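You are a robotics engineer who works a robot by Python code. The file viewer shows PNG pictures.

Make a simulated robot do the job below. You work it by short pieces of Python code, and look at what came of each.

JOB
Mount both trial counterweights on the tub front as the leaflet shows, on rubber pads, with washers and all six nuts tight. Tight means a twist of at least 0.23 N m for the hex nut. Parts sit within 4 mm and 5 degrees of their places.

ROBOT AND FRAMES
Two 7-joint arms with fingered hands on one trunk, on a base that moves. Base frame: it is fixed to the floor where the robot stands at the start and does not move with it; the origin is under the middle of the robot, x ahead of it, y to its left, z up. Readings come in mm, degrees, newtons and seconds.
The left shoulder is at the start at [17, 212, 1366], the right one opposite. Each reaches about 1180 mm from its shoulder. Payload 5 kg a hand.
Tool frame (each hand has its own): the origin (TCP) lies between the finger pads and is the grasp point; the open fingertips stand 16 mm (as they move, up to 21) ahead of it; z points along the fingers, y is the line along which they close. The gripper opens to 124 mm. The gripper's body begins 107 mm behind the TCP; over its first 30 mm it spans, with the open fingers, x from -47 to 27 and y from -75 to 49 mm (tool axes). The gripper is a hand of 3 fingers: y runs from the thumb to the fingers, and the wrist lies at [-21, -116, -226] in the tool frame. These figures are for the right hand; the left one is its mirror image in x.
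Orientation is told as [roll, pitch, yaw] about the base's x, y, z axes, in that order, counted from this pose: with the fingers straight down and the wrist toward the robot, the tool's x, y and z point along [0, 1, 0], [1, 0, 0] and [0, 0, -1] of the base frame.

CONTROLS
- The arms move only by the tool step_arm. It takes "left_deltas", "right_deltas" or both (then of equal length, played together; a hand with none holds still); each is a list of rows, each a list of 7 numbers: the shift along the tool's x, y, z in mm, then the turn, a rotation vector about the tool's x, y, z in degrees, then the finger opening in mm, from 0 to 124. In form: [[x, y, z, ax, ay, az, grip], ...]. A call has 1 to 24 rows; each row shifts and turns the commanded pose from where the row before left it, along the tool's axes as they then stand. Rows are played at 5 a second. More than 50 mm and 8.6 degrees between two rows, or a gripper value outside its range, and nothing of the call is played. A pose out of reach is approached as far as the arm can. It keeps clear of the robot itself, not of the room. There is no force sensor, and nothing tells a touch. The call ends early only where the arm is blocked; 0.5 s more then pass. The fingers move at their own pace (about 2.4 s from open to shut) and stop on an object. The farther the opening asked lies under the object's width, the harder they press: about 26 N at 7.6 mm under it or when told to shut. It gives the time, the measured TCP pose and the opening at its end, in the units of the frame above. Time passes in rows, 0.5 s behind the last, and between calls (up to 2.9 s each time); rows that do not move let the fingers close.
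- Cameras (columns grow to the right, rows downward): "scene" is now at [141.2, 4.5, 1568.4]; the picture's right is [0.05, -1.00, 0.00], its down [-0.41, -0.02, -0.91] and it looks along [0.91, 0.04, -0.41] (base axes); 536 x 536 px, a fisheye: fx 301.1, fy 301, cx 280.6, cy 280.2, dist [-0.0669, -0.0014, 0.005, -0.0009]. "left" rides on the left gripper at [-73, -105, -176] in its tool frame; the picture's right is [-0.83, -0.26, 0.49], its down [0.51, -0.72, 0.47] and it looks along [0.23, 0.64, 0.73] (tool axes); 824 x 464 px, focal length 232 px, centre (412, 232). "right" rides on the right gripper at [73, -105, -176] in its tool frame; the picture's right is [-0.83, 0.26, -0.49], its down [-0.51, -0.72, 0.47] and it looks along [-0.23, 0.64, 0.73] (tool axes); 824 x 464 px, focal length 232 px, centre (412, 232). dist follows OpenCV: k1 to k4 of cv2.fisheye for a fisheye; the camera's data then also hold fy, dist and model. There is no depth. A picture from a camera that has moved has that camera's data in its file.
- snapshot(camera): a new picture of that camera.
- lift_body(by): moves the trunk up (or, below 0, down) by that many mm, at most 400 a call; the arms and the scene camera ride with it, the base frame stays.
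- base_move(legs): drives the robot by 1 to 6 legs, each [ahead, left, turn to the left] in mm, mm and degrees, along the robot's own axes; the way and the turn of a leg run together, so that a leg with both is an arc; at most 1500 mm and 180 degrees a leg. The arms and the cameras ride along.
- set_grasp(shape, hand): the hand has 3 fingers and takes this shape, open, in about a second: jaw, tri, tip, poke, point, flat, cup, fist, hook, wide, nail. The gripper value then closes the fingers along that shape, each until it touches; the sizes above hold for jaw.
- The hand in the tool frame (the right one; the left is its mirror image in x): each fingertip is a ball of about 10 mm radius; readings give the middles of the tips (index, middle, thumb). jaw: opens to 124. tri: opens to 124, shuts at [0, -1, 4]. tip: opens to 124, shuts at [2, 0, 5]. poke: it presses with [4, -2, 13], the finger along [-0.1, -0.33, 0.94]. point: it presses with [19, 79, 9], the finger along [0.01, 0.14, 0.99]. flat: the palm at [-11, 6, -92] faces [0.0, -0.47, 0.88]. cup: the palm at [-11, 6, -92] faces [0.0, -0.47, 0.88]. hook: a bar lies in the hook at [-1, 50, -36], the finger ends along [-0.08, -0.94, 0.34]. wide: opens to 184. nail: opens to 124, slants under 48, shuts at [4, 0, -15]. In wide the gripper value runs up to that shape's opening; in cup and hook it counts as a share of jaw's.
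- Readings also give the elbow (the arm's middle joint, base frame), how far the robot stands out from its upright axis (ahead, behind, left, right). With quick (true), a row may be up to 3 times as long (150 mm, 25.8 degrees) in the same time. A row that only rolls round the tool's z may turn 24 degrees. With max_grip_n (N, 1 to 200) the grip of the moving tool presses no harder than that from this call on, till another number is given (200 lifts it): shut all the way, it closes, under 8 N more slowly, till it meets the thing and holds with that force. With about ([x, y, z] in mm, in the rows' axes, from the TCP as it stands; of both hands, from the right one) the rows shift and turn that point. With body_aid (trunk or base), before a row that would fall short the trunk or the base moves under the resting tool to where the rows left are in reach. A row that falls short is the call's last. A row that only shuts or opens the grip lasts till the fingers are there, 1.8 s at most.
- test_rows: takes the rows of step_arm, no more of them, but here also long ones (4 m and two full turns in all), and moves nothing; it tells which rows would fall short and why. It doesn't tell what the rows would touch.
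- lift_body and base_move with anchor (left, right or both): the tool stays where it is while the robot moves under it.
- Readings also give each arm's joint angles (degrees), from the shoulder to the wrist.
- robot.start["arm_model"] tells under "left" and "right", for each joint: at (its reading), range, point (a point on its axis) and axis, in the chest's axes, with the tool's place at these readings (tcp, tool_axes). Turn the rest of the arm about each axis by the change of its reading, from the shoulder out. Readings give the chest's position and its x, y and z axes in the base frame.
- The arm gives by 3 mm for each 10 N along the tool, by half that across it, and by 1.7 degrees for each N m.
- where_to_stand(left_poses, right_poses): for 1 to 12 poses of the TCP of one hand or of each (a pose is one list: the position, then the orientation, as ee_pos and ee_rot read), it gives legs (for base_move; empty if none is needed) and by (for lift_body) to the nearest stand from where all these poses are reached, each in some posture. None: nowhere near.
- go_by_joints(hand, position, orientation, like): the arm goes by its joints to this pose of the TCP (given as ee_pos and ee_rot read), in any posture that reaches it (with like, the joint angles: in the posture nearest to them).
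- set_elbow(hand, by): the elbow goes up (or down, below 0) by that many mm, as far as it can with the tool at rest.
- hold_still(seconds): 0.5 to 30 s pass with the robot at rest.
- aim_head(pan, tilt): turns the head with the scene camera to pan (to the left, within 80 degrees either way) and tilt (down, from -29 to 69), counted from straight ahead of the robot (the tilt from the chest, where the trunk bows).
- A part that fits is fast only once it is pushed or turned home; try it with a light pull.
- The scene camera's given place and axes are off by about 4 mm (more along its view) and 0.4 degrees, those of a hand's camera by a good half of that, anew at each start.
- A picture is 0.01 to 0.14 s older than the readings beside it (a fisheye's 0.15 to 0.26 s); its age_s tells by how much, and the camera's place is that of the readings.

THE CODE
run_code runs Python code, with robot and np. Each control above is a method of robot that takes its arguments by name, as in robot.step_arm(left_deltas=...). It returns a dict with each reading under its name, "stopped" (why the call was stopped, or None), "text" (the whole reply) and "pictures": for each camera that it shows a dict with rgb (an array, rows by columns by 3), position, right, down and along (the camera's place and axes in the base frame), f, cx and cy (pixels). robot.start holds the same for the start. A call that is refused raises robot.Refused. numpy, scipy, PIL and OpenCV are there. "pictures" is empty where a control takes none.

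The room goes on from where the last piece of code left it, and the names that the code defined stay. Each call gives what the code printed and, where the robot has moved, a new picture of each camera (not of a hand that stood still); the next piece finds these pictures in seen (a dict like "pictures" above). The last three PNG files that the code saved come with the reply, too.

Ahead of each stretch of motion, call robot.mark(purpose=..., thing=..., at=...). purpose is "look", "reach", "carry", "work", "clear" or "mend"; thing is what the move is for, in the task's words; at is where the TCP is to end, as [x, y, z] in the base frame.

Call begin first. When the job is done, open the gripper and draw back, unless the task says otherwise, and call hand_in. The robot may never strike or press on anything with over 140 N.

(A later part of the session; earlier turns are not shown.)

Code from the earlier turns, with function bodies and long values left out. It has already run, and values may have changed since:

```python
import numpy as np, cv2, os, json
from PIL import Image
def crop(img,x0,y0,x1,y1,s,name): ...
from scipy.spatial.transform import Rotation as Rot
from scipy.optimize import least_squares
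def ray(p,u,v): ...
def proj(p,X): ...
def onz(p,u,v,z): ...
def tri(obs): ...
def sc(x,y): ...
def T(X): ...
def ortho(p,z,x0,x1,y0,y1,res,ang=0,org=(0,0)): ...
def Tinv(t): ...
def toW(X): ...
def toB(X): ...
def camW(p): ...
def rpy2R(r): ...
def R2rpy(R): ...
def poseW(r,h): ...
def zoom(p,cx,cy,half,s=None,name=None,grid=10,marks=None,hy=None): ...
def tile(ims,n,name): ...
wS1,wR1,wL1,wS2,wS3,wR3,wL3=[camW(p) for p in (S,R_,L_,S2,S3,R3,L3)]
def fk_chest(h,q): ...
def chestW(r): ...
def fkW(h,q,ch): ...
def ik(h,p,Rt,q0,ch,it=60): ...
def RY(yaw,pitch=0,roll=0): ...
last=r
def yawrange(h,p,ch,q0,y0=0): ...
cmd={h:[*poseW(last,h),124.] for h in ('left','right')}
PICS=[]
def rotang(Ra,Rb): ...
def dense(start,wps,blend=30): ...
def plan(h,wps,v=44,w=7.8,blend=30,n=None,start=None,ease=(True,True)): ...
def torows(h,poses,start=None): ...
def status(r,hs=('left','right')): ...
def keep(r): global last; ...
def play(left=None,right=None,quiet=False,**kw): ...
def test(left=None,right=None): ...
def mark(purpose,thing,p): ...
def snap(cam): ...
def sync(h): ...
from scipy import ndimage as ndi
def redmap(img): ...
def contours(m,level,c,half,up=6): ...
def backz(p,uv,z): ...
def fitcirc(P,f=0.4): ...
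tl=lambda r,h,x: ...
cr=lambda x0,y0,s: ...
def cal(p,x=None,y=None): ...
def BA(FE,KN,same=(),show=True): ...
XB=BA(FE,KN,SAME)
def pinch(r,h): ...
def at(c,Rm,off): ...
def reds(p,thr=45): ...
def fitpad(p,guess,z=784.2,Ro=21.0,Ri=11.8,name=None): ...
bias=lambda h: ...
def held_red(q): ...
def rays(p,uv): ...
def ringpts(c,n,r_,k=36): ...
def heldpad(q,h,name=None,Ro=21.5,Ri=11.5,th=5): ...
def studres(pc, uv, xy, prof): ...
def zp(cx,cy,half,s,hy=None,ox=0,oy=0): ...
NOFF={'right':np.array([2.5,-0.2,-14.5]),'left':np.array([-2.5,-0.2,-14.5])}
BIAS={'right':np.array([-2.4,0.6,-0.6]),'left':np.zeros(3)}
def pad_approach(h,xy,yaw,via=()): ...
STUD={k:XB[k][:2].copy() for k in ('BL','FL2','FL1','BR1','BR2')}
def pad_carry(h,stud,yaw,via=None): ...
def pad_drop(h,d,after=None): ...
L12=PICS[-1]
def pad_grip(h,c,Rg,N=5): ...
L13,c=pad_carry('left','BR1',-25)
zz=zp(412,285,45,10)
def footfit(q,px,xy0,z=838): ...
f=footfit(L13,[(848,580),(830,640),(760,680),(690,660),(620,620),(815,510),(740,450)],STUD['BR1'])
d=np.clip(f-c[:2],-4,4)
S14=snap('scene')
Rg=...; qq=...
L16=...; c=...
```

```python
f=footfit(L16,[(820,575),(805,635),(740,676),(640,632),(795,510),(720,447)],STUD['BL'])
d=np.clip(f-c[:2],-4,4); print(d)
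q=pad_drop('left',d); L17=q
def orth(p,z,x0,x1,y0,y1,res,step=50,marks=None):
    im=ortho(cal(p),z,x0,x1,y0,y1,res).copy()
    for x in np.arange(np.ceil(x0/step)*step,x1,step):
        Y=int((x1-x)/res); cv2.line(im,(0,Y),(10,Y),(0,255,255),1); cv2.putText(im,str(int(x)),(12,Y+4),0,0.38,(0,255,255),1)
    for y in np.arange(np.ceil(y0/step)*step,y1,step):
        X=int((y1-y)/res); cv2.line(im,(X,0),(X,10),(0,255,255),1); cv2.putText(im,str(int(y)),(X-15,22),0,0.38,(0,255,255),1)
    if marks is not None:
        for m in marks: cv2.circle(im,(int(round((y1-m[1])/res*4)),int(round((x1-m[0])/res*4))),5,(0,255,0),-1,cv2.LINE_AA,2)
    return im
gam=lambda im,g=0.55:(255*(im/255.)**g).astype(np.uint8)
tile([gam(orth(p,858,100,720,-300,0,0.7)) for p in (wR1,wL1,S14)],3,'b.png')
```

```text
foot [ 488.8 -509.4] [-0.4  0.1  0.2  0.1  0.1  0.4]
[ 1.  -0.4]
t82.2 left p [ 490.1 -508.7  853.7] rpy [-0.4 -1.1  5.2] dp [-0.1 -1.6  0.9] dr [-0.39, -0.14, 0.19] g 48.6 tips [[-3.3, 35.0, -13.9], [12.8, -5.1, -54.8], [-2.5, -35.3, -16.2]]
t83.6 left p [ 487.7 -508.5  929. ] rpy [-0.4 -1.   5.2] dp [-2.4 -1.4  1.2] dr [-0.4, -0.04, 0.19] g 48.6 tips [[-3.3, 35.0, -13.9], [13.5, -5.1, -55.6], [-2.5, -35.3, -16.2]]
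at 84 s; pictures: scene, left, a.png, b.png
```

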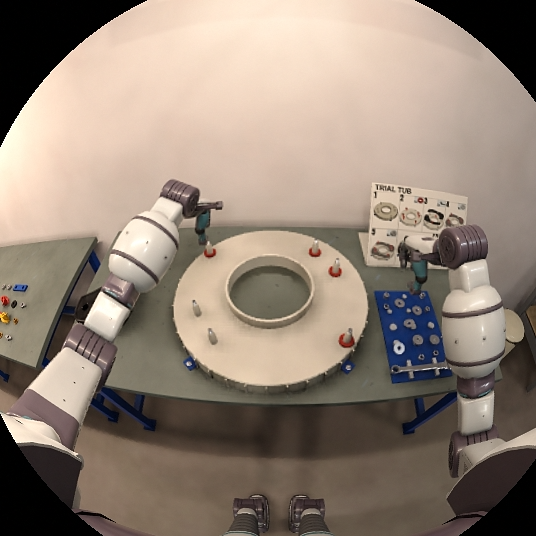

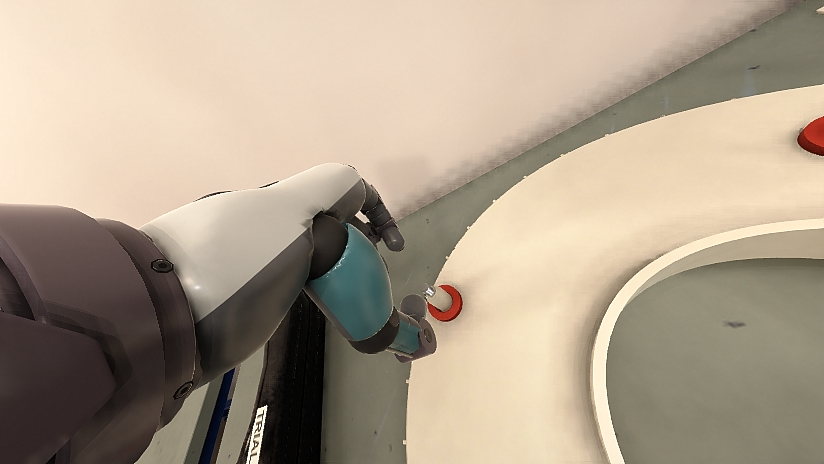

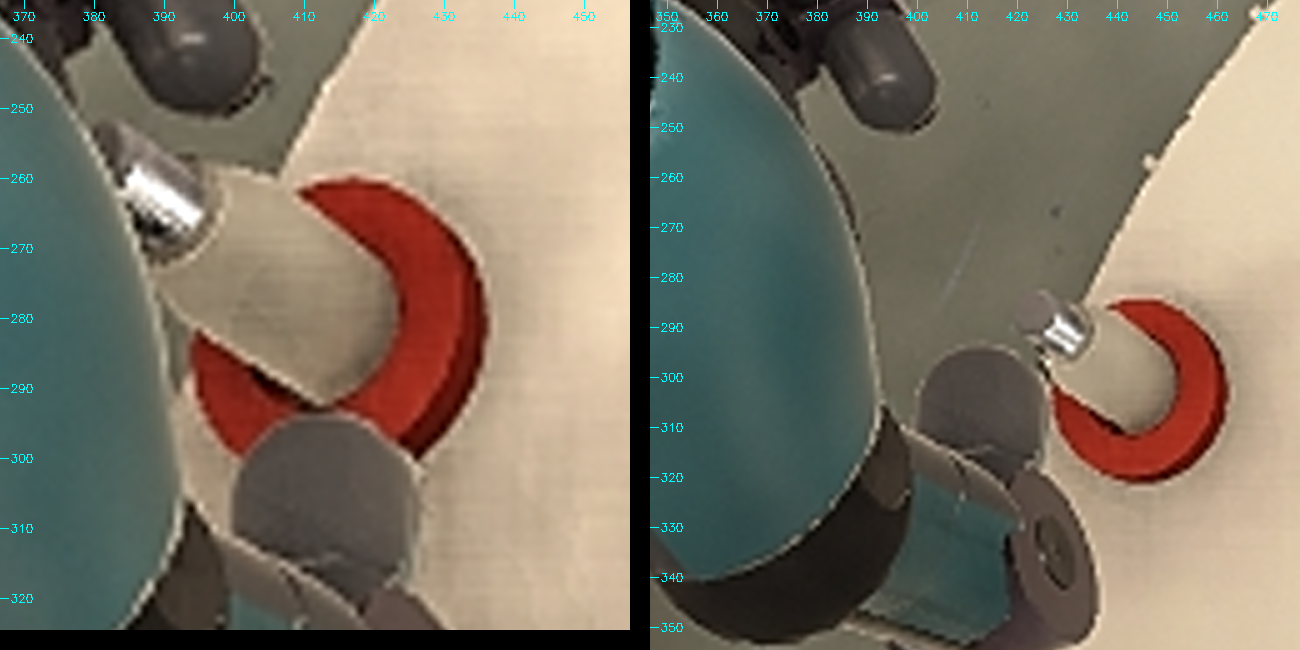

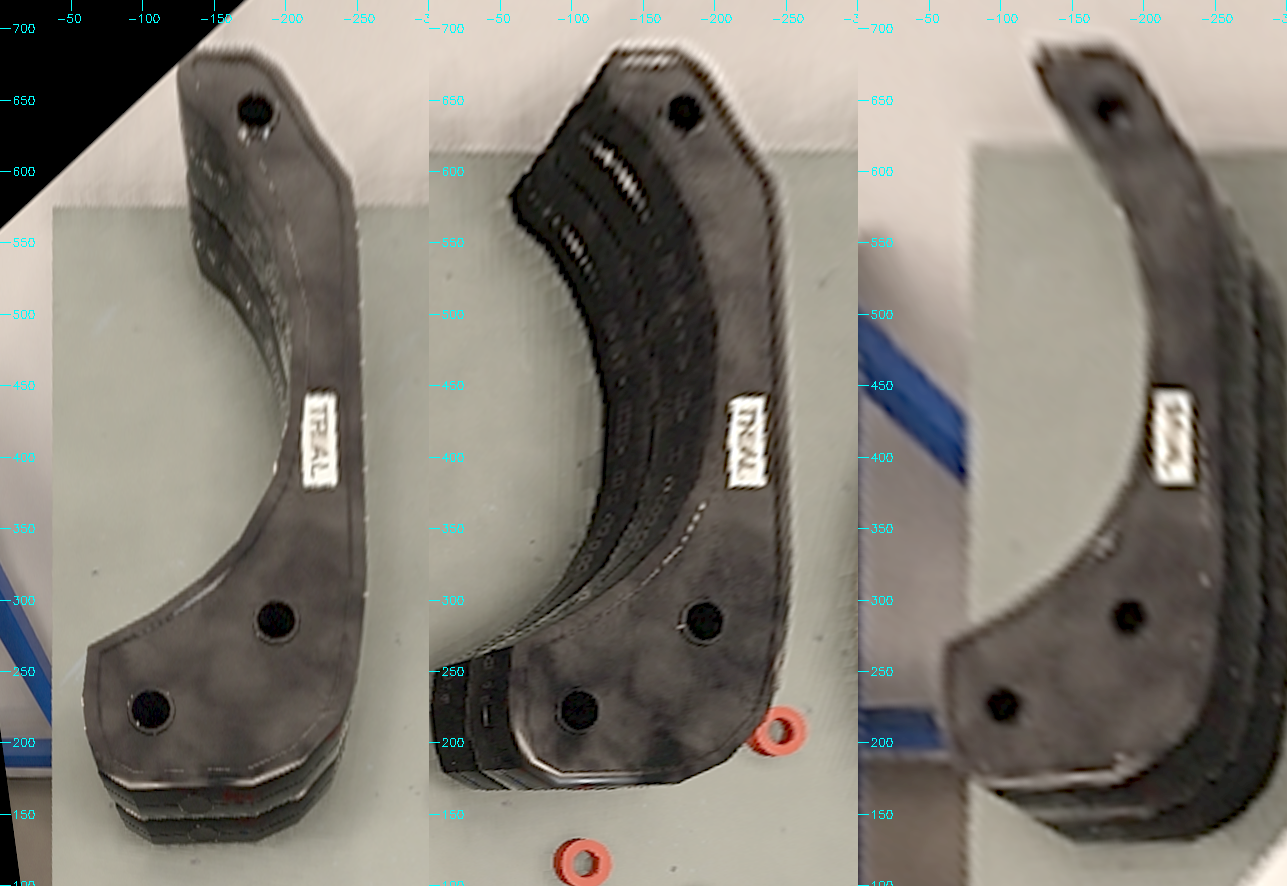

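```python
BIAS['left']=np.array([-0.2,-1.5,0.3])
c,qq,Rg=pad_approach('left',XB['pad2'][:2]+[-0.5,1],75,via=[(np.array([430,-460,950.]),RY(15,-1),49),(np.array([130,-215,935.]),RY(70,-1),49)])
L18=PICS[-1]
if qq>0.45 and np.linalg.norm(c-XB['pad2'][:2])<6:
    pad_grip('left',c,Rg)
    L19,c=pad_carry('left','FL2',20)
```

```text
t87.6 left p [ 100.7 -183.4  789.9] rpy [-0.2 -0.8 74.9] dp [-1.  -3.1 -0.8] dr [-0.25, -0.14, -0.1] g 48.6 tips [[-3.3, 35.0, -13.9], [13.5, -5.1, -55.6], [-2.5, -35.3, -16.2]]
pad [ 101.8 -183.7] 0.486404833836858 pinch (array([ 112.9, -150.7,  804.3]), array([  93.8, -218.4,  805.6]))
t89.3 left p [ 101.2 -182.7  775.2] rpy [-0.4 -1.  74.9] dp [ 1.6 -3.2  0.9] dr [-0.1, -0.39, -0.11] g 37.8 tips [[-3.9, 26.4, -15.2], [13.5, -5.1, -55.6], [-2.9, -30.0, -16.4]]
(array([ 111.6, -158.4,  790.9]), array([  96. , -212.6,  791.1]))
red 470 32.9
Traceback (most recent call last):
  File "code33", line 7, in <module>
    L19,c=pad_carry('left','FL2',20)
          ~~~~~~~~~^^^^^^^^^^^^^^^^^
  File "code26", line 10, in pad_carry
    assert n>500 and r[h+'_grip_width']>28
           ^^^^^^^^^^^^^^^^^^^^^^^^^^^^^^^
AssertionError
at 90 s; pictures: scene, left, a.png
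```

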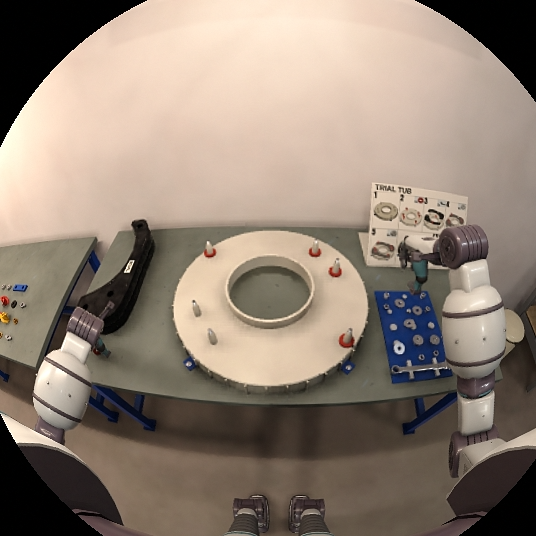

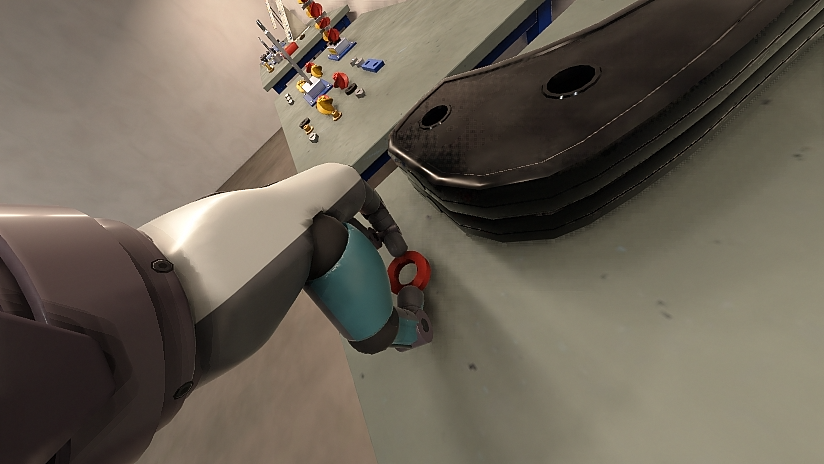

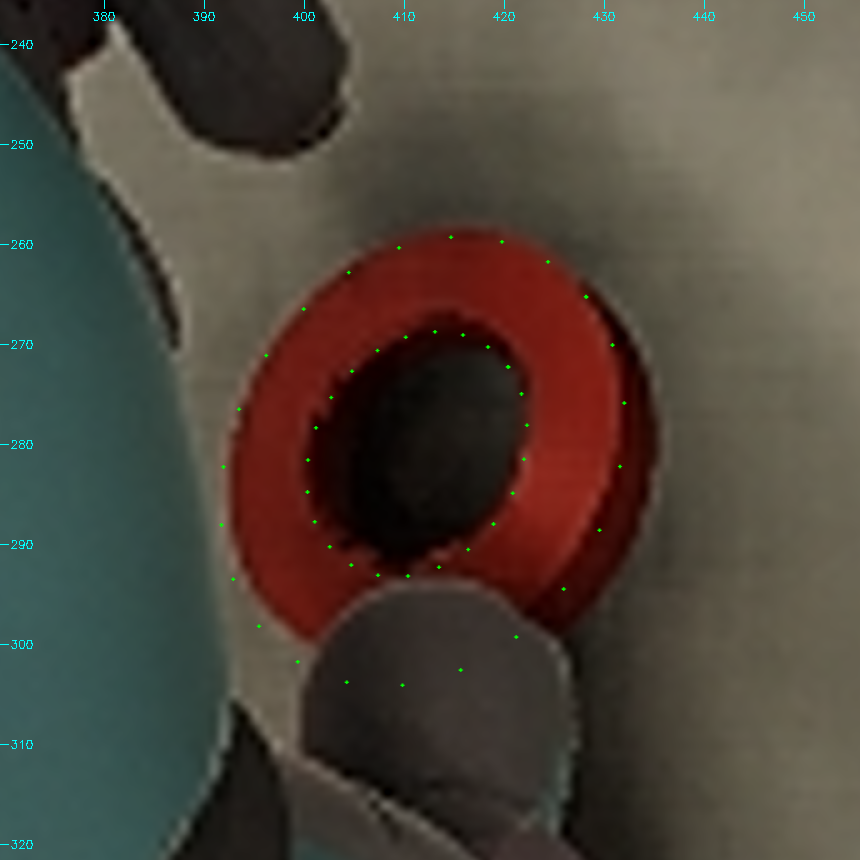

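```python
L18b=PICS[-1]
def held_red(q):
    f=q['rgb'].astype(float); m=(f[...,0]>1.8*f[...,1])&(f[...,0]>45); u=415 if q['cam']=='right' else 409
    return int(m[250:305,u-30:u+30].sum())
def pad_carry(h,stud,yaw,lift=True):
    p0,Rg=cmd[h][0].copy(),cmd[h][1]
    Rh=RY(yaw,-1.0); o=np.array([2.0 if h=='right' else -2.0,0.3,-7.5])
    tgt=at([*STUD[stud],915],Rh,o)-BIAS[h]
    mark('carry','rubber pad',at([*STUD[stud],858],Rh,o))
    if lift:
        r=play(**{h:[[p0+[0,0,z],Rg,0] for z in (4,12,20,28)]},quiet=True)
        q=snap(h); n=held_red(q); print('red',n,r[h+'_grip_width'])
        assert n>500 and r[h+'_grip_width']>28
    d=tgt-p0; d[2]=0; u=d/np.linalg.norm(d)
    mid=lambda t:Rg@Rot.from_rotvec(Rot.from_matrix(Rg.T@Rh).as_rotvec()*t).as_matrix()
    r=play(**{h:plan(h,[(p0+u*10+[0,0,950-p0[2]],mid(.1),0),(tgt+[0,0,28]-u*15,Rh,0),(tgt,Rh,0)],v=42,blend=60,ease=(True,True))})
    q=snap(h); c,n,off,mk=heldpad(q,h); print('held',c,n*57.3,off)
    zoom(q,412,285,45,10,'a.png',marks=np.vstack([mk,proj(cal(q),ringpts(np.array([*STUD[stud],899.6]),np.array([0,0,1.]),5,12))]))
    return q,c
L19,c=pad_carry('left','FL2',20,lift=False)
```

```text
t93.8 left p [ 236.6 -515.4  908.8] rpy [-0.3 -1.1 20. ] dp [-0.9 -4.1  1.6] dr [-0.25, -0.2, -0.01] g 33.0 tips [[-4.4, 25.7, -14.3], [13.6, -3.6, -68.3], [-3.1, -27.9, -16.8]]
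held [ 236.3 -517.7  915.3] [-1.4  1.4 57.3] [-2.  -0.9 -6.5]
at 94 s; pictures: scene, left, a.png
```

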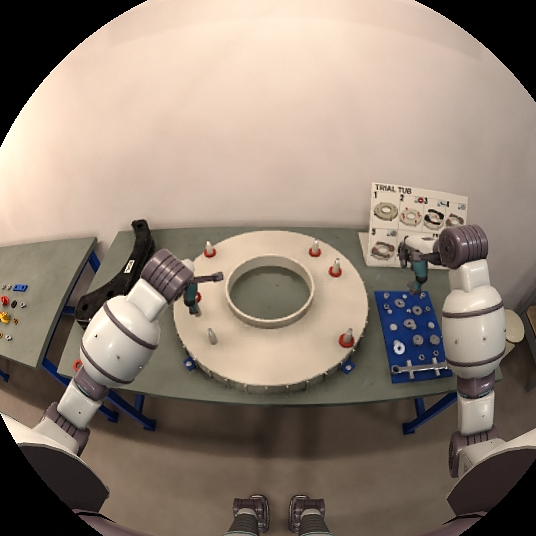

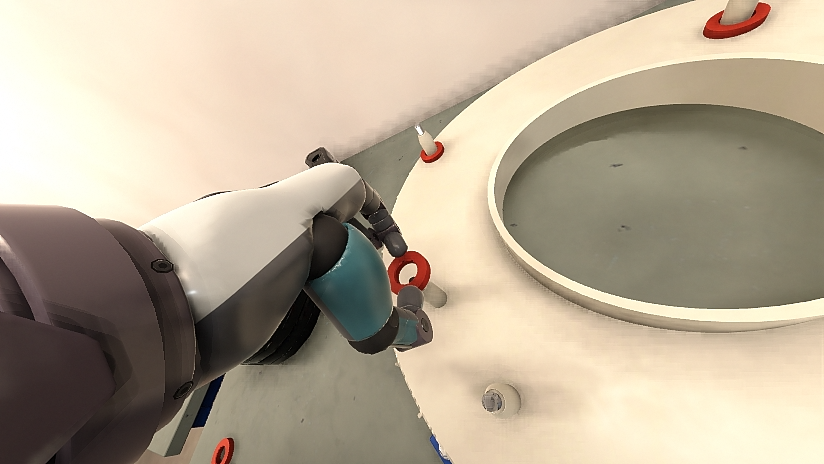

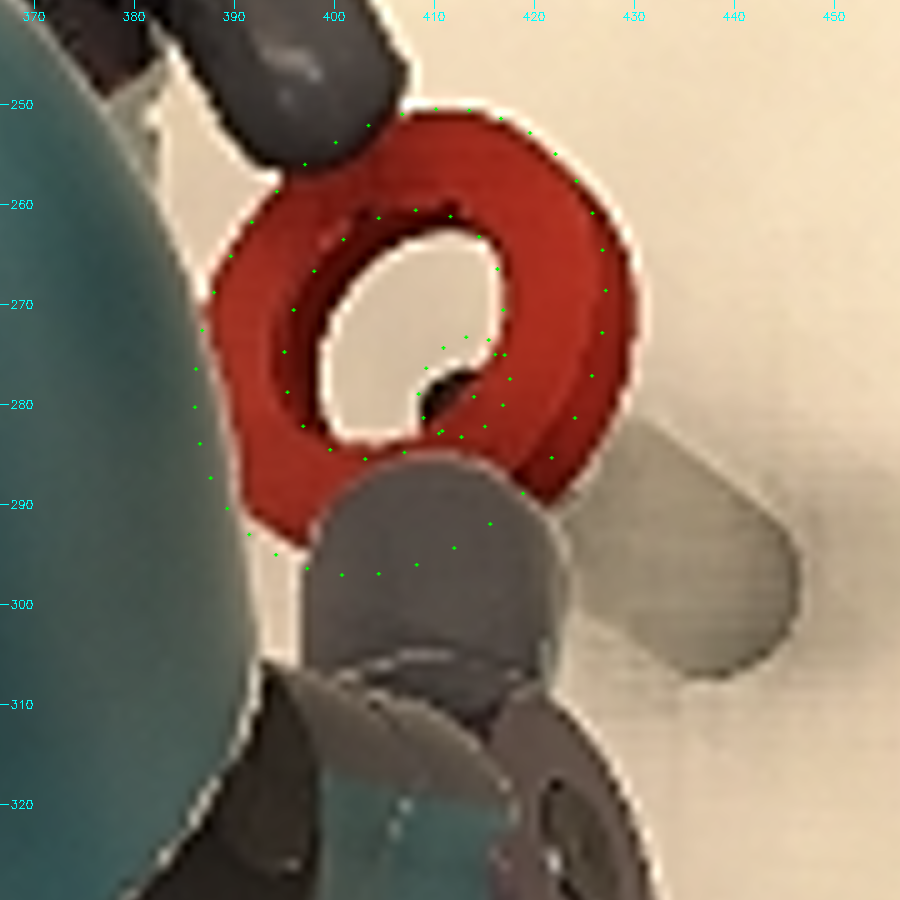

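```python
f=footfit(L19,[(802,585),(780,648),(715,680),(650,655),(775,520),(700,460)],STUD['FL2'])
print(onz(cal(L19),491.5,401,899.6),STUD['FL1'])
d=np.clip(f-c[:2],-4,4); print(d)
q=pad_drop('left',d); L20=q; os.replace('a.png','b.png')
BIAS['left']=np.array([0,-2.5,0.3])
c,qq,Rg=pad_approach('left',XB['pad1'][:2]+[-1.5,1],30,via=[(np.array([200,-440,945.]),RY(22,-1),49)])
L21=PICS[-1]; os.replace('a.png','c.png')
if qq>0.4 and np.linalg.norm(c-XB['pad1'][:2])<6:
    pad_grip('left',c,Rg)
    L22,c=pad_carry('left','FL1',0)
```

```text
foot [ 236.  -513.6] [-0.1  0.1 -0.1 -0.1 -0.1  0. ]
[ 147.5 -576.1  899.6] [ 149.1 -574.3]
[-0.2  4. ]
t96.4 left p [ 235.5 -511.2  853.4] rpy [-0.4 -1.1 20. ] dp [-1.7 -3.8  1.2] dr [-0.34, -0.23, -0.01] g 49.0 tips [[-3.0, 33.8, -13.9], [12.8, -4.5, -57.9], [-3.1, -35.9, -15.5]]
t97.8 left p [ 235.4 -508.4  926.9] rpy [-0.4 -1.1 20. ] dp [-1.8 -1.1 -0.3] dr [-0.34, -0.23, -0.01] g 49.0 tips [[-3.0, 33.8, -13.9], [13.1, -4.2, -57.4], [-3.3, -34.3, -14.8]]
t101.4 left p [ 38.1 -99.6 791.5] rpy [ 0.  -1.  29.7] dp [ 0.3 -3.9  0.8] dr [0.0, -0.0, -0.3] g 49.0 tips [[-3.0, 33.8, -13.9], [13.1, -4.2, -57.4], [-2.0, -34.7, -15.1]]
pad [  39.1 -103.3] 0.5901639344262295 pinch (array([ 68.7, -85.6, 806. ]), array([   8.7, -118.7,  806. ]))
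t102.9 left p [ 38.2 -98.5 775.4] rpy [-0.1 -1.2 29.9] dp [-0.1 -1.8  1.9] dr [0.01, -0.22, -0.1] g 39.0 tips [[-3.8, 26.9, -15.5], [13.1, -4.2, -57.4], [-3.3, -30.0, -16.6]]
(array([ 63.1, -88.6, 791.5]), array([  13.5, -116.5,  791.4]))
red 1041 32.9
t107.8 left p [ 147.1 -571.5  907.3] rpy [-0.2 -1.1  0.1] dp [-1.9 -1.6  0.1] dr [-0.2, -0.1, 0.1] g 32.7 tips [[-4.2, 26.4, -14.5], [13.3, -3.0, -69.1], [-3.5, -27.8, -16.4]]
held [ 147.  -574.   914.1] [-2.   3.  57.2] [-2.6  0.1 -6.8]
at 108 s; pictures: scene, left, b.png, c.png, a.png
```

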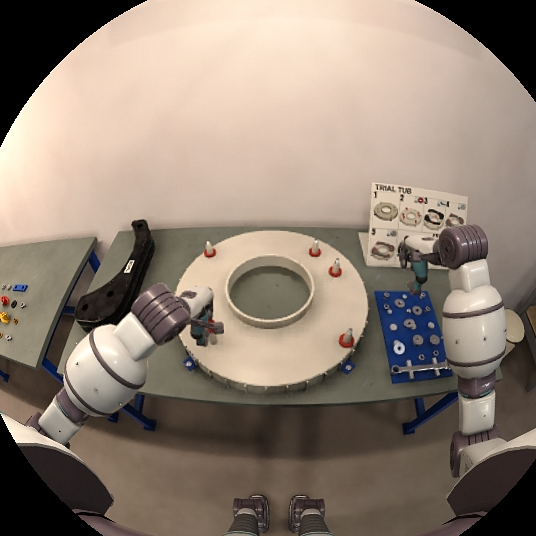

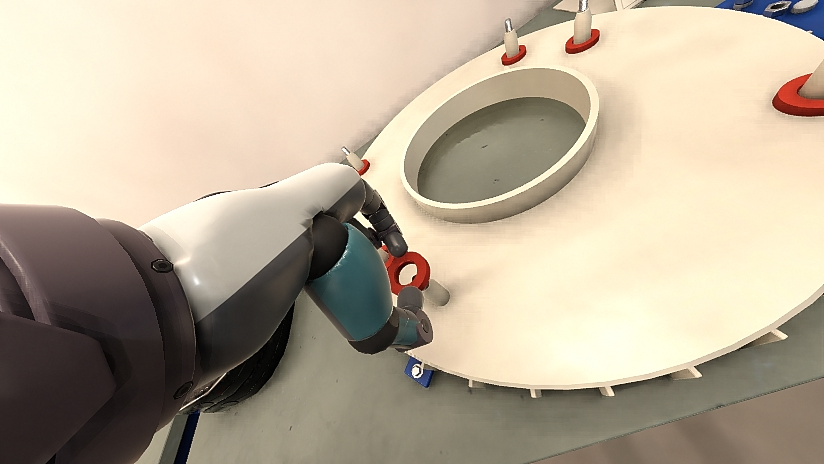

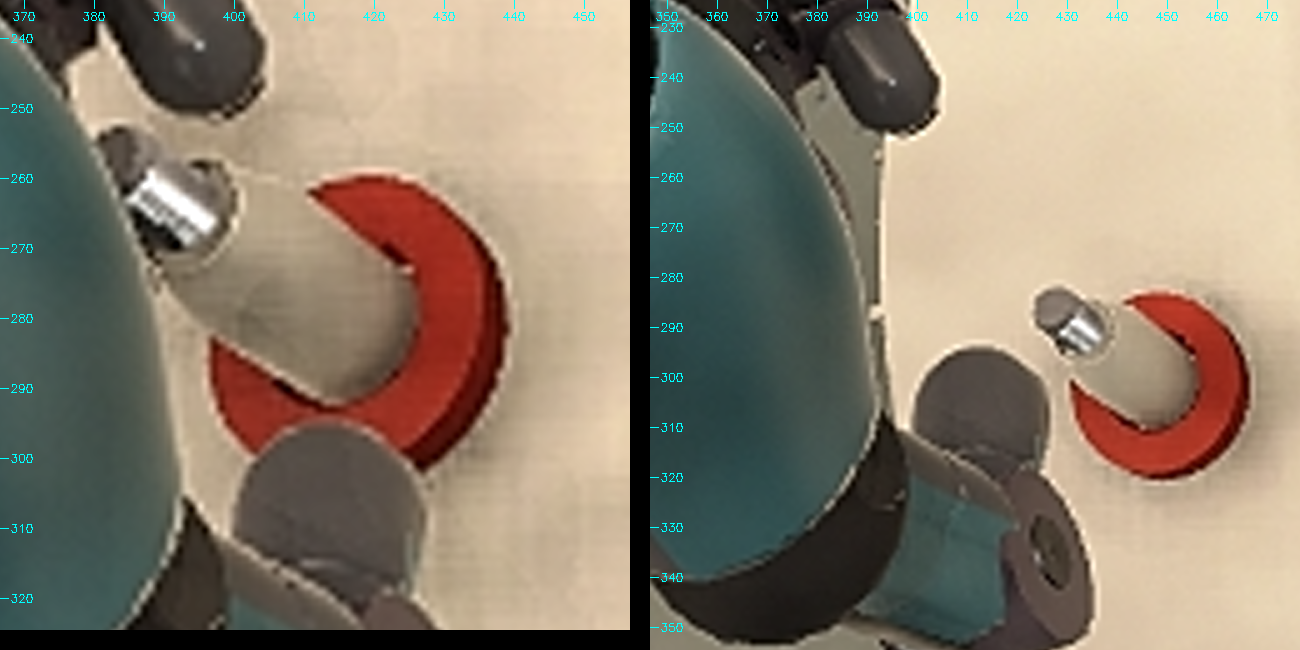

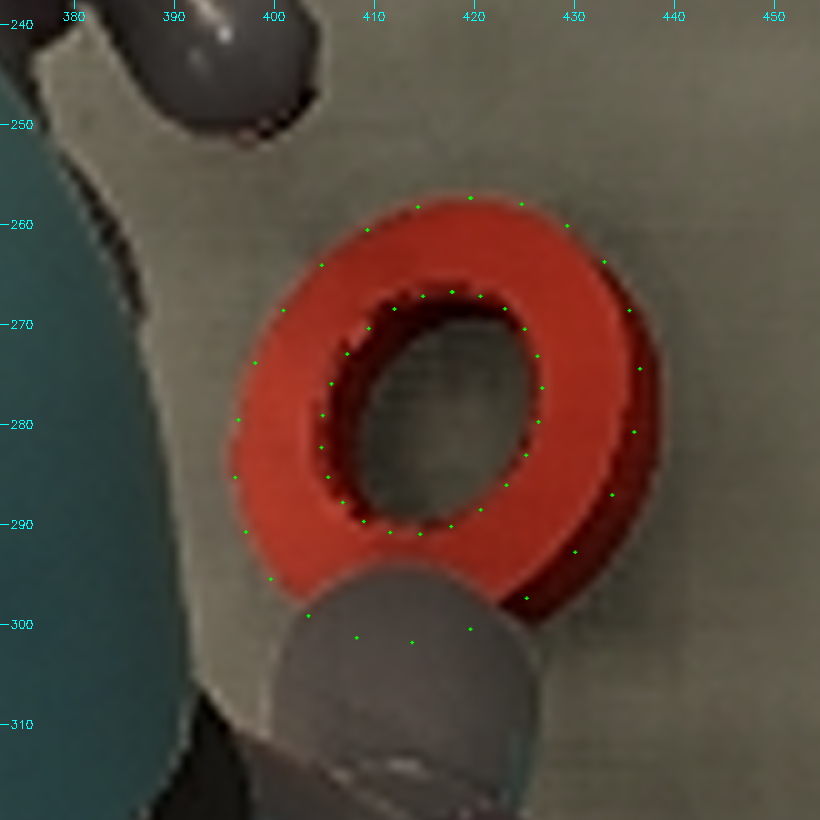

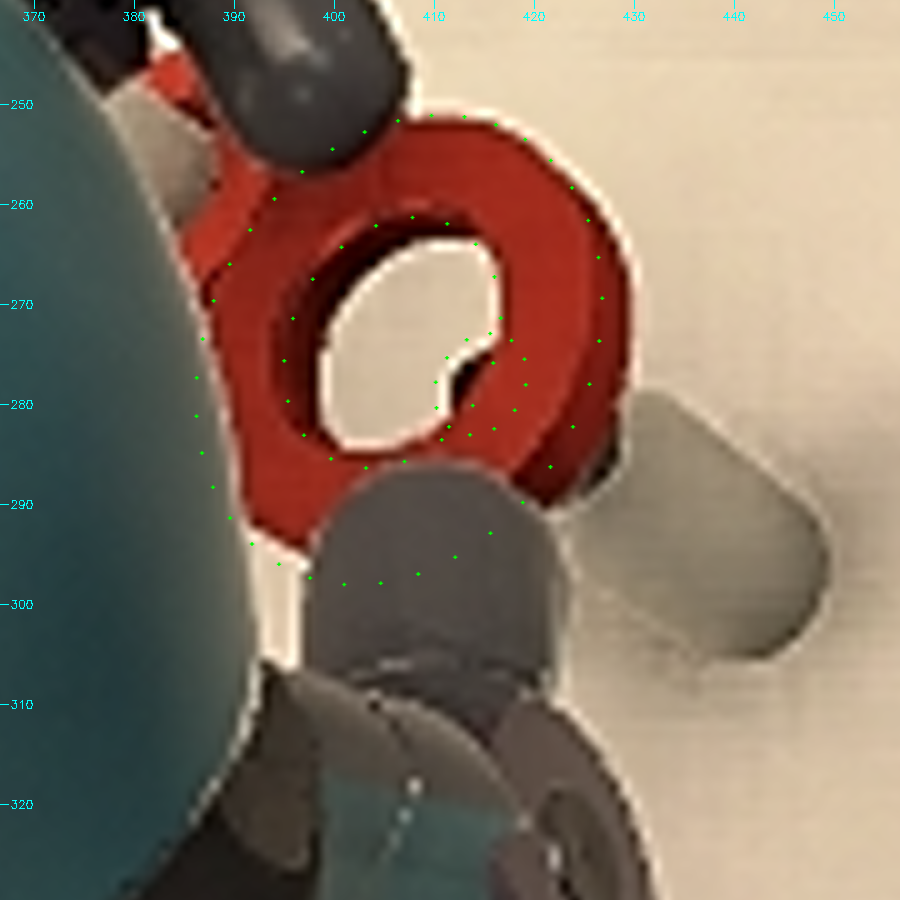

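```python
f=footfit(L22,[(830,565),(810,625),(750,660),(690,645),(800,500),(715,432)],STUD['FL1'])
d=np.clip(f-c[:2],-4,4); print(d)
q=pad_drop('left',d); L23=q
Image.fromarray(gam(zoom(L18b,600,130,224,3,grid=20,hy=130))).save('b.png')
Image.fromarray(gam(zoom(wL1,520,135,130,5,grid=20,hy=70))).save('c.png')
```

```text
foot [ 148.8 -574.6] [ 0.1  0.1 -0.2 -0.  -0.1 -0.1]
[ 1.8 -0.6]
t110.7 left p [ 149.2 -573.9  852.9] rpy [-0.3 -1.2  0.1] dp [-1.5 -3.5  0.7] dr [-0.3, -0.2, 0.09] g 49.1 tips [[-3.2, 35.1, -13.8], [13.0, -4.1, -58.1], [-1.3, -36.0, -14.8]]
t112.2 left p [ 149.5 -572.8  927.3] rpy [-0.3 -1.2  0.1] dp [-1.2 -2.4  0.1] dr [-0.3, -0.2, 0.09] g 49.1 tips [[-3.2, 35.1, -13.8], [12.5, -4.3, -57.1], [-1.3, -36.0, -14.8]]
at 112 s; pictures: scene, left, a.png, b.png, c.png
```

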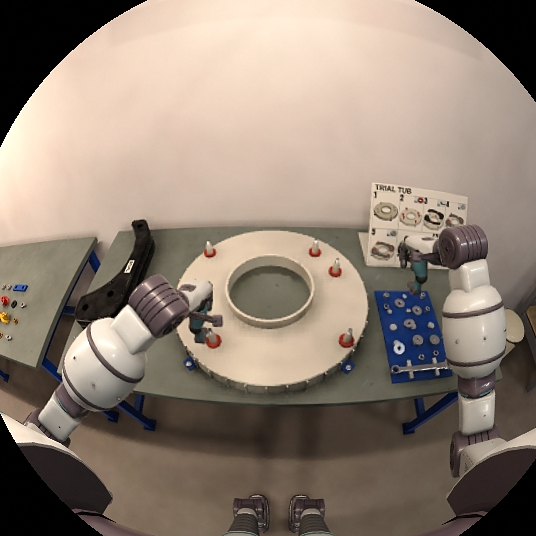

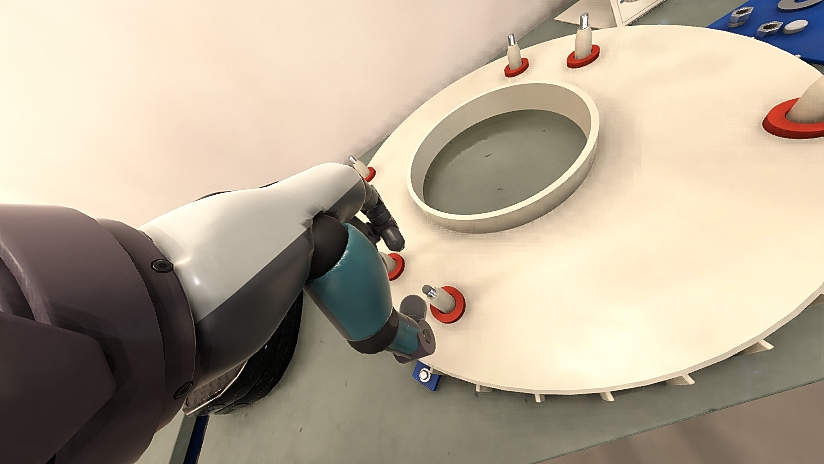

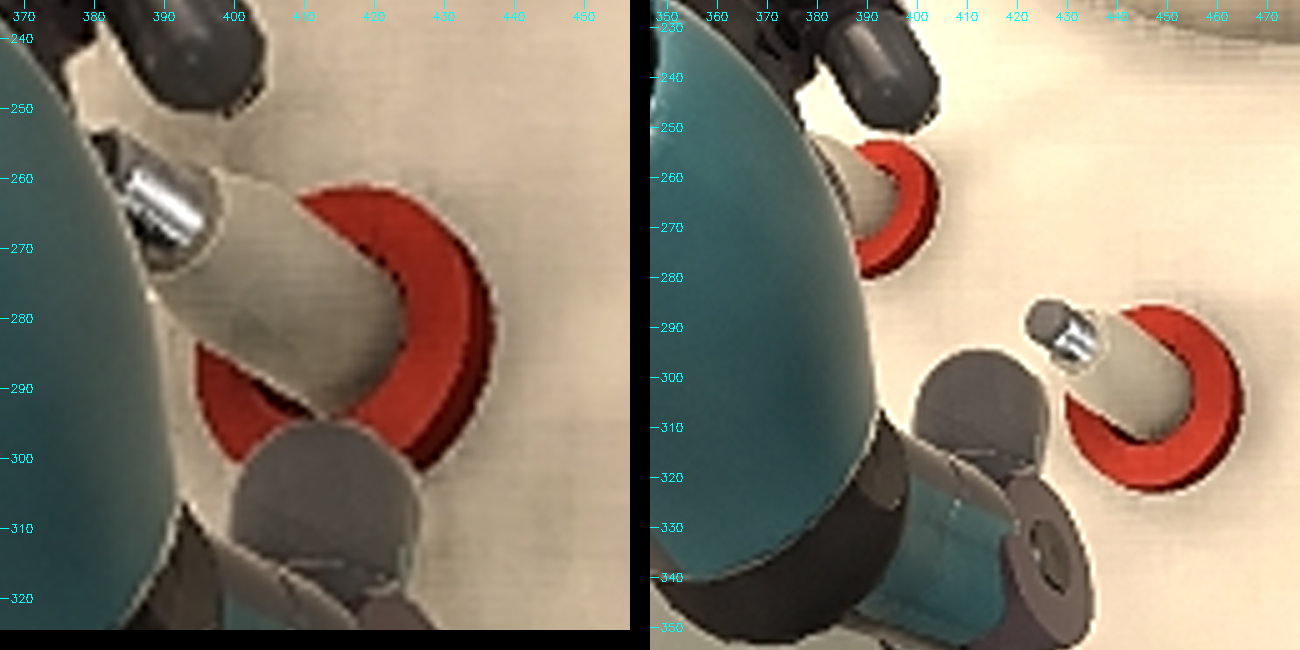

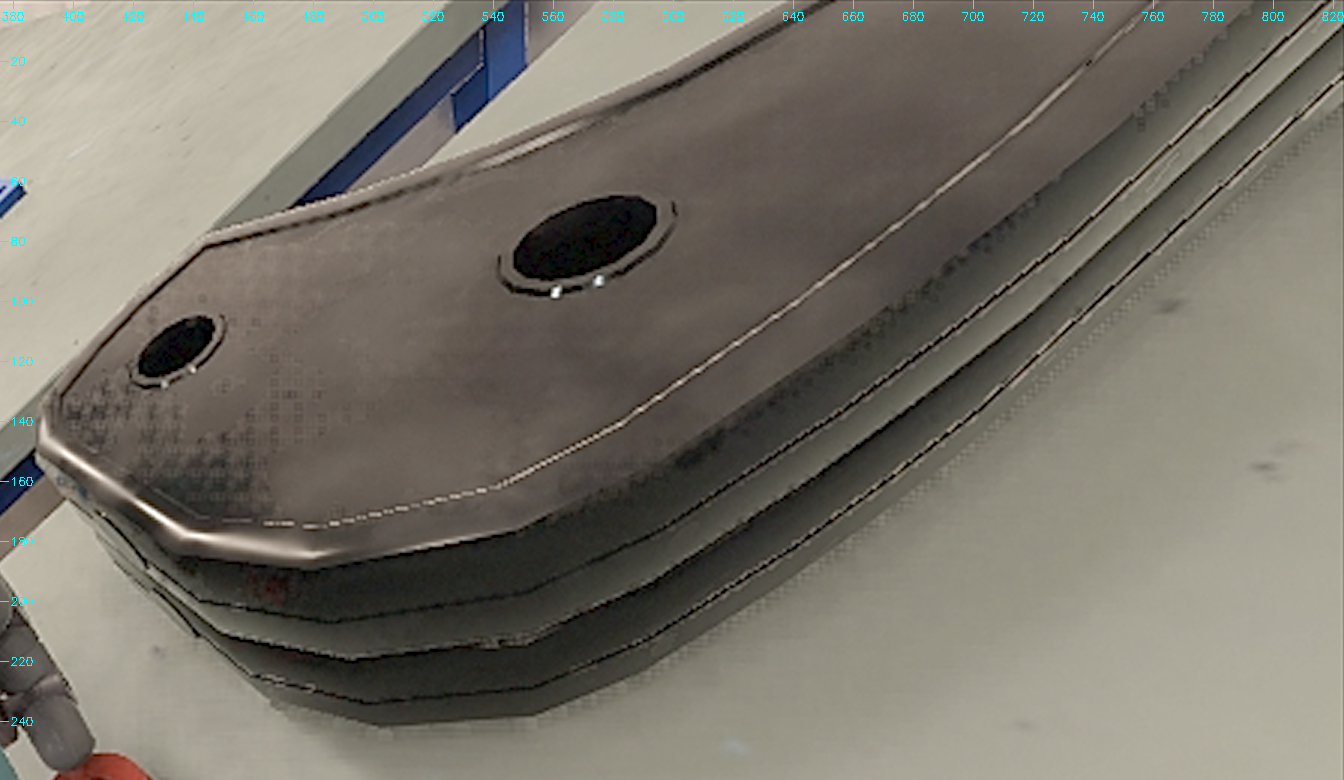

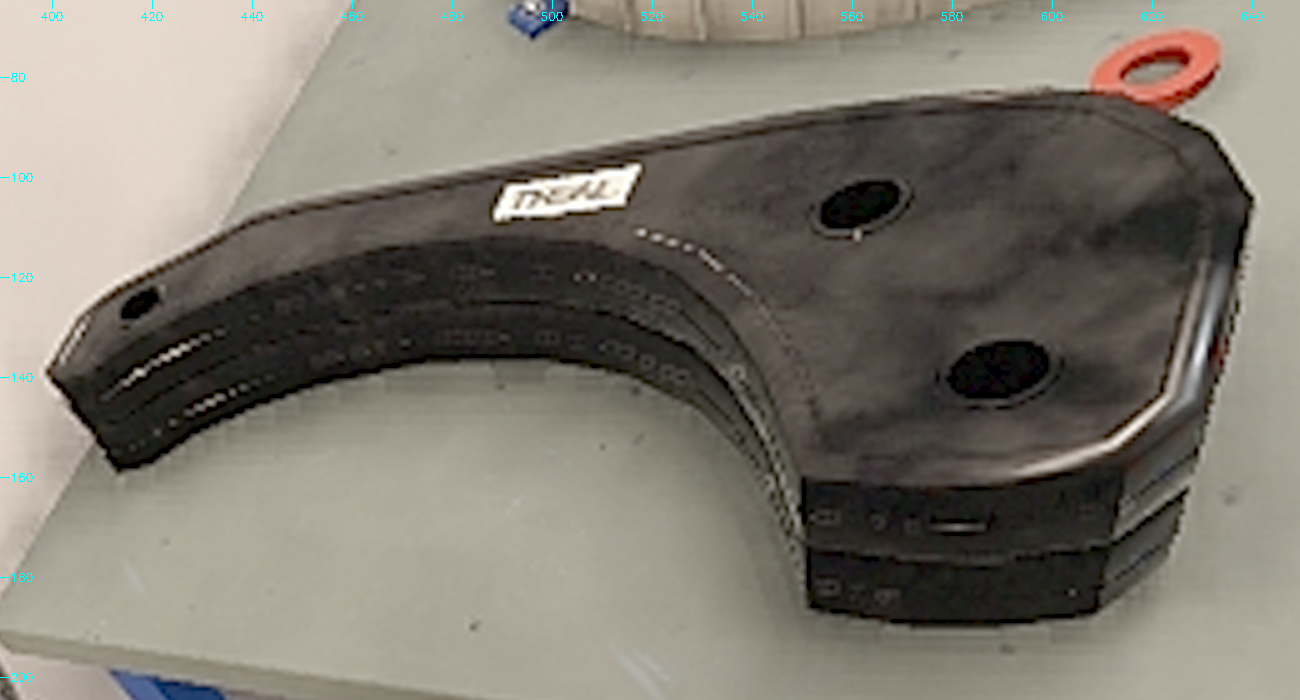

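```python
S23=snap('scene')
Image.fromarray(np.hstack([gam(orth(p,858,150,700,-275,-40,0.5,step=25)) for p in (wR1,wL1,L18b)])).save('a.png')
zb=zp(600,130,224,3,hy=130)
h1=zb(176,346); h2=zb(585,238)
print(tri([(cal(L18b),*h1),(cal(wR1),150,179),(cal(wL1),590,139)]),tri([(cal(L18b),*h2),(cal(wR1),229,151),(cal(wL1),562,105)]))
print([np.round(onz(cal(L18b),*zb(*v),858),1) for v in [(513,262),(657,212),(560,283),(615,196)]])
# heights of the side bands at one corner
pc=cal(L18b)
bot=onz(pc,*zb(376,725),780); print('bottom corner',bot)
def zat(p,uv,xy):
    d=ray(p,*uv); o=p['position']; t=((np.array(xy)-o[:2])@d[:2])/(d[:2]@d[:2]); return o+t*d
top=onz(pc,*zb(315,525),858); print('top corner',top)
for zz_ in (848,850,852): 
    e=onz(pc,*zb(318,567),zz_); print(e,[zat(pc,zb(*v),e[:2]) for v in [(332,622),(352,659),(370,703)]])
```

```text
(array([ 222. , -105.4,  856.8]), [array([ 0.2, -0.8]), array([0.1, 0.7]), array([-0.2, -0.1])]) (array([ 284.3, -193. ,  857.3]), [array([ 0.4, -2.5]), array([0.7, 0.5]), array([0.1, 0.5])])
[array([ 271.8, -185. ,  858. ]), array([ 290.5, -204.1,  858. ]), array([ 268. , -200.3,  858. ]), array([ 294.2, -191.8,  858. ])]
bottom corner [ 184.3 -209.2  780. ]
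top corner [ 192.9 -204.5  858. ]
[ 189.1 -205.6  848. ] [array([ 187.1, -204.7,  827.2]), array([ 187.8, -205. ,  808.8]), array([ 187.4, -204.8,  784.3])]
[ 188.4 -207.3  850. ] [array([ 186.4, -206.4,  829.6]), array([ 187. , -206.7,  811.5]), array([ 186.6, -206.5,  787.3])]
[ 187.6 -208.9  852. ] [array([ 185.6, -208.1,  831.9]), array([ 186.3, -208.4,  814.1]), array([ 185.9, -208.2,  790.3])]
at 112 s; pictures: a.png
```

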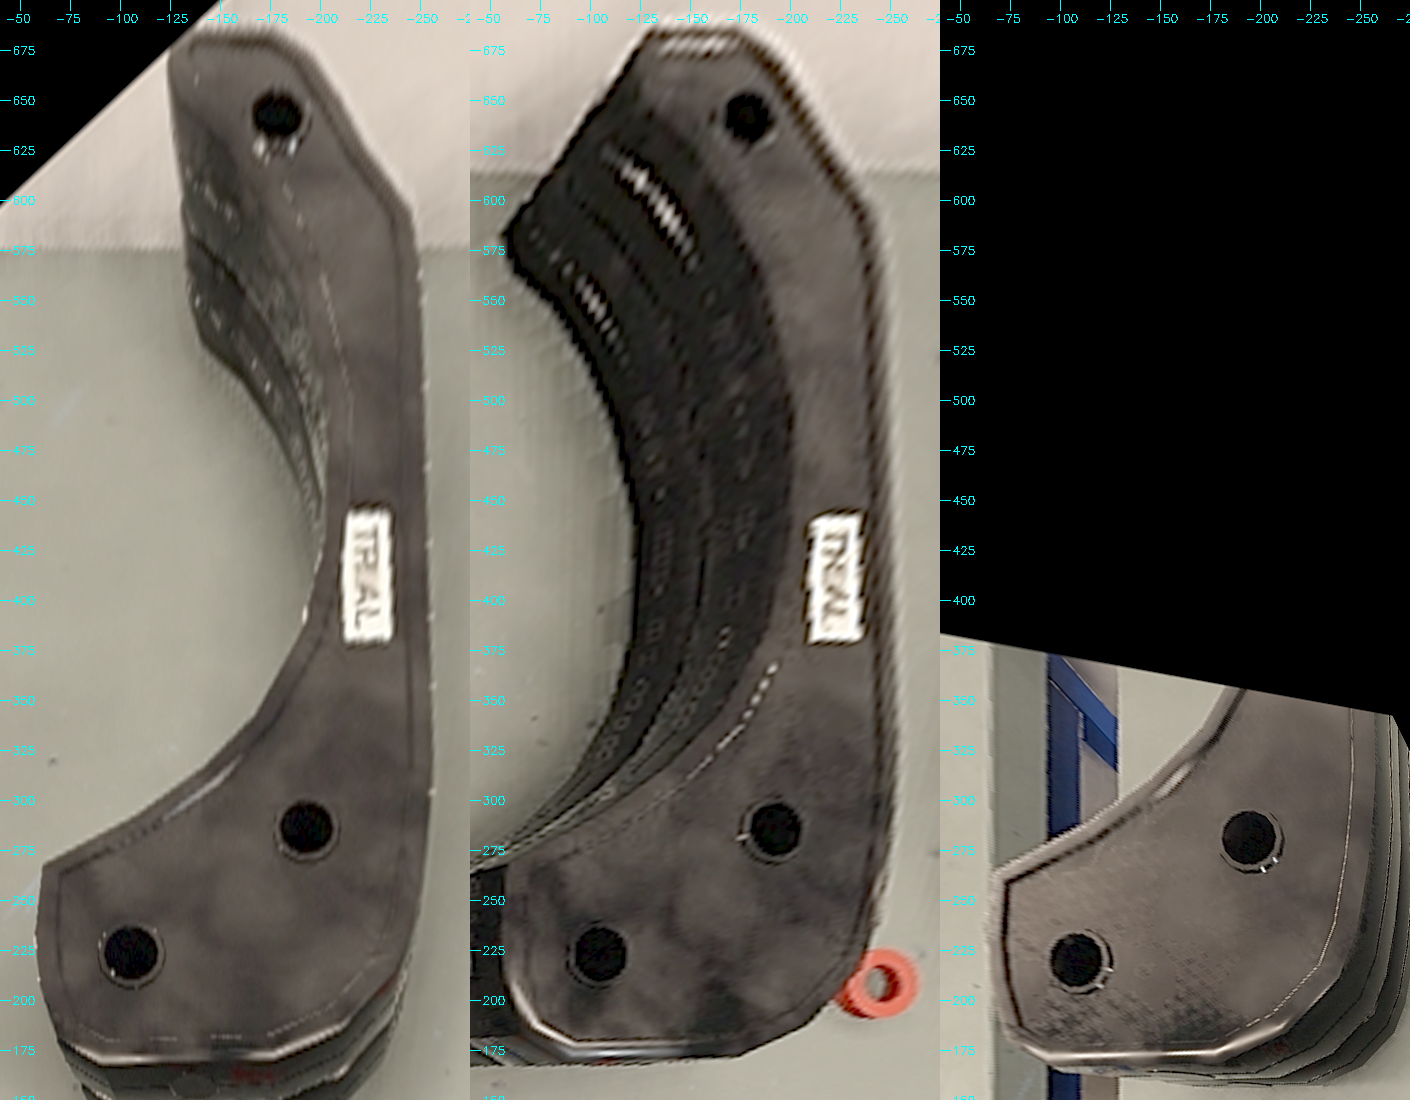

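```python
TOP=np.array([(265,-70),(228,-68),(195,-76),(180,-98),(180,-170),(192,-205),(222,-232),(262,-240),(318,-246),(450,-243),(590,-238),(672,-184),(676,-170),(676,-140),(665,-136),(625,-172),(585,-192),(540,-204),(490,-210),(440,-209),(400,-203),(370,-191),(335,-170),(310,-149),(288,-120),(275,-92)],float)
HOLES=np.array([[222.2,-105.4],[284.3,-192.6],[640.5,-177.7]])
def mask(off):
    m=np.zeros((1600,800),np.uint8); cv2.fillPoly(m,[np.round(np.c_[-TOP[:,1]*2,TOP[:,0]*2]).astype(np.int32)],1)
    return ndi.distance_transform_edt(1-m)<=off*2
for off in (0,6,9):
    m=mask(off).astype(np.uint8)
    for h_ in HOLES: cv2.circle(m,(int(-h_[1]*2),int(h_[0]*2)),26,0,-1)
    xs,ys=np.nonzero(m); print(off,len(xs)/4,xs.mean()/2,-ys.mean()/2)
m=mask(9).astype(np.uint8); cs_,_=cv2.findContours(m,cv2.RETR_EXTERNAL,cv2.CHAIN_APPROX_NONE); OUT=np.c_[cs_[0][:,0,1]/2,-cs_[0][:,0,0]/2]
for x in range(320,440,10):
    ys=np.nonzero(m[x*2])[0]; print(x,-ys.min()/2,-ys.max()/2)
def rigid(Aa,Bb):
    ca,cb=Aa.mean(0),Bb.mean(0); a_,b_=Aa-ca,Bb-cb
    th=np.arctan2((a_[:,0]*b_[:,1]-a_[:,1]*b_[:,0]).sum(),(a_*b_).sum()); R2=np.array([[np.cos(th),-np.sin(th)],[np.sin(th),np.cos(th)]])
    return np.degrees(th),R2,cb-R2@ca
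STUD.update(BR1=np.array([497,-864.6]),BR2=np.array([407.5,-924.8]),BL=np.array([488.7,-509.5]),FL2=np.array([236.8,-514.2]),FL1=np.array([148.3,-574.8]))
FRONT=np.array([STUD[k] for k in('FL2','FL1','FR')]); BACK=np.array([STUD[k] for k in('BR2','BR1','BL')])
ch=chestW(last)
for n_,Tg in (('front',FRONT),('back',BACK)):
    th,R2,t2=rigid(HOLES,Tg); g=R2@[365,-219]+t2; print(n_,th,HOLES@R2.T+t2-Tg,g,[yawrange(h,[*g,865],ch,last[h+'_joint angles'],0) for h in('left','right')])
print('stack',[yawrange(h,[365,-219,845],ch,last[h+'_joint angles'],y0) for h,y0 in(('left',0),('right',40))])
# collar
for p,uv in ((wL3,[(495,205),(732,190),(620,281),(600,124)]),): print([onz(cal(p),*u,870) for u in uv])
Image.fromarray(np.hstack([orth(p,868,150,500,-900,-540,0.8) for p in (wL3,L23,S23)])).save('a.png')
```

```text
0 33982.5 354.8546752004708 -183.61536084749503
6 41486.5 365.2145155653044 -184.29022694129415
9 45434.75 369.3526760904374 -184.39900351603123
320 -146.0 -255.0
330 -154.0 -254.5
340 -162.5 -254.5
350 -168.5 -254.5
360 -174.5 -254.0
370 -180.5 -254.0
380 -185.5 -253.5
390 -189.5 -253.5
400 -193.5 -253.0
410 -195.5 -253.0
420 -197.0 -252.5
430 -198.5 -252.5
front -91.4147398606454 [[ 0.1 -0.2]
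 [-0.1  0.5]
 [ 0.1 -0.3]] [ 119.8 -654.3] [[-260, 80], [-60, 260]]
back 88.8131532011271 [[ 0.4 -0.5]
 [-0.6 -0.4]
 [ 0.2  0.9]] [ 524.5 -784.9] [[-70, 60], [-70, 70]]
stack [[-90, 160], None]
[array([ 379.2, -603.7,  870. ]), array([ 234.6, -814.2,  870. ]), array([ 195.5, -664.4,  870. ]), array([ 415.4, -807.4,  870. ])]
at 112 s; pictures: a.png
```

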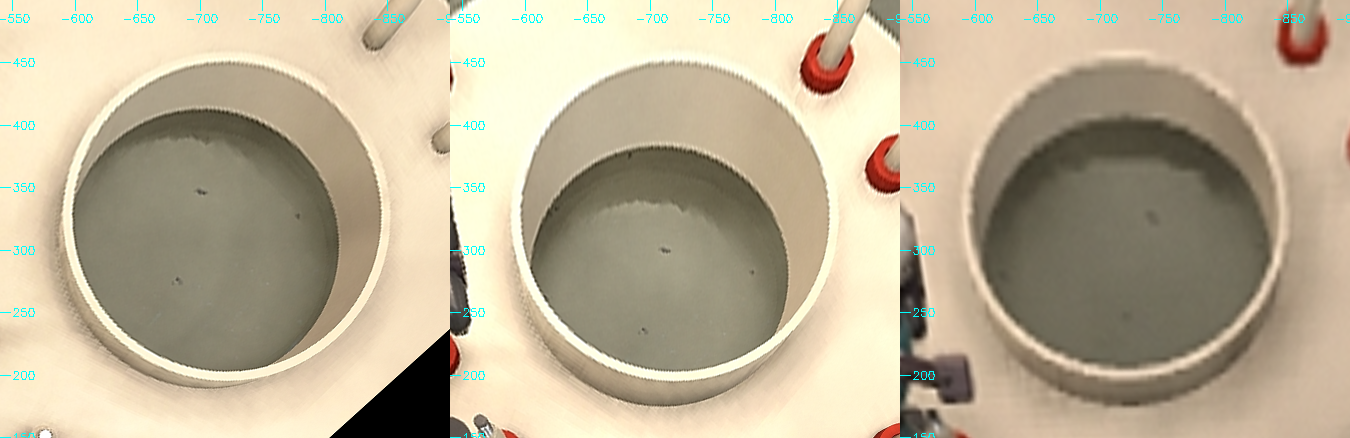

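```python
for dx,dy in ((0,0),(70,0),(110,0),(110,60)):
    c2=(ch[0]+[dx,dy,0],ch[1]); print('shift',dx,dy)
    print(' stack',yawrange('left',[359,-217,845],c2,last['left_joint angles']),yawrange('left',[359,-217,805],c2,last['left_joint angles']),'back',yawrange('left',[522,-790,865],c2,last['left_joint angles']),'front',yawrange('left',[122,-648,865],c2,last['left_joint angles']))
    for k,v in STUD.items(): print('  ',k,[yawrange(h,[*v,890],c2,last[h+'_joint angles']) for h in ('left','right')])
print(onz(cal(S23),252,495,60))
```

```text
shift 0 0
 stack [-90, 160] [-80, 150] back [-70, 60] front [-260, 90]
   BL [[-90, 110], [-20, 60]]
   FL2 [[-220, 110], [-50, 230]]
   FL1 [[-240, 90], [-50, 250]]
   BR1 [[-80, 60], [-100, 90]]
   BR2 [[-110, 70], [-130, 180]]
   FR [[-250, 50], [-90, 240]]
shift 70 0
 stack [-160, 210] [-160, 210] back [-100, 90] front [-270, 90]
   BL [[-130, 160], [-50, 90]]
   FL2 [[-230, 100], [-40, 250]]
   FL1 [[-260, 90], [-40, 270]]
   BR1 [[-110, 90], [-140, 130]]
   BR2 [[-150, 60], [-100, 210]]
   FR [[-260, 50], [-90, 260]]
shift 110 0
 stack [-170, 220] [-170, 220] back [-120, 110] front [-270, 90]
   BL [[-190, 140], [-60, 110]]
   FL2 [[-240, 100], [-40, 250]]
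   FL1 [[-270, 90], [-40, 270]]
   BR1 [[-130, 80], [-100, 200]]
   BR2 [[-210, 60], [-100, 220]]
   FR [[-270, 50], [-90, 270]]
shift 110 60
 stack [-180, 220] [-180, 220] back [-120, 90] front [-270, 80]
   BL [[-190, 120], [-80, 120]]
   FL2 [[-250, 90], [-50, 260]]
   FL1 [[-270, 80], [-50, 270]]
   BR1 [[-120, 80], [-120, 190]]
   BR2 [[-160, 50], [-110, 210]]
   FR [[-270, 40], [-100, 270]]
[-268.7 -629.2   60. ]
at 112 s; pictures: none, as the robot has not moved
```

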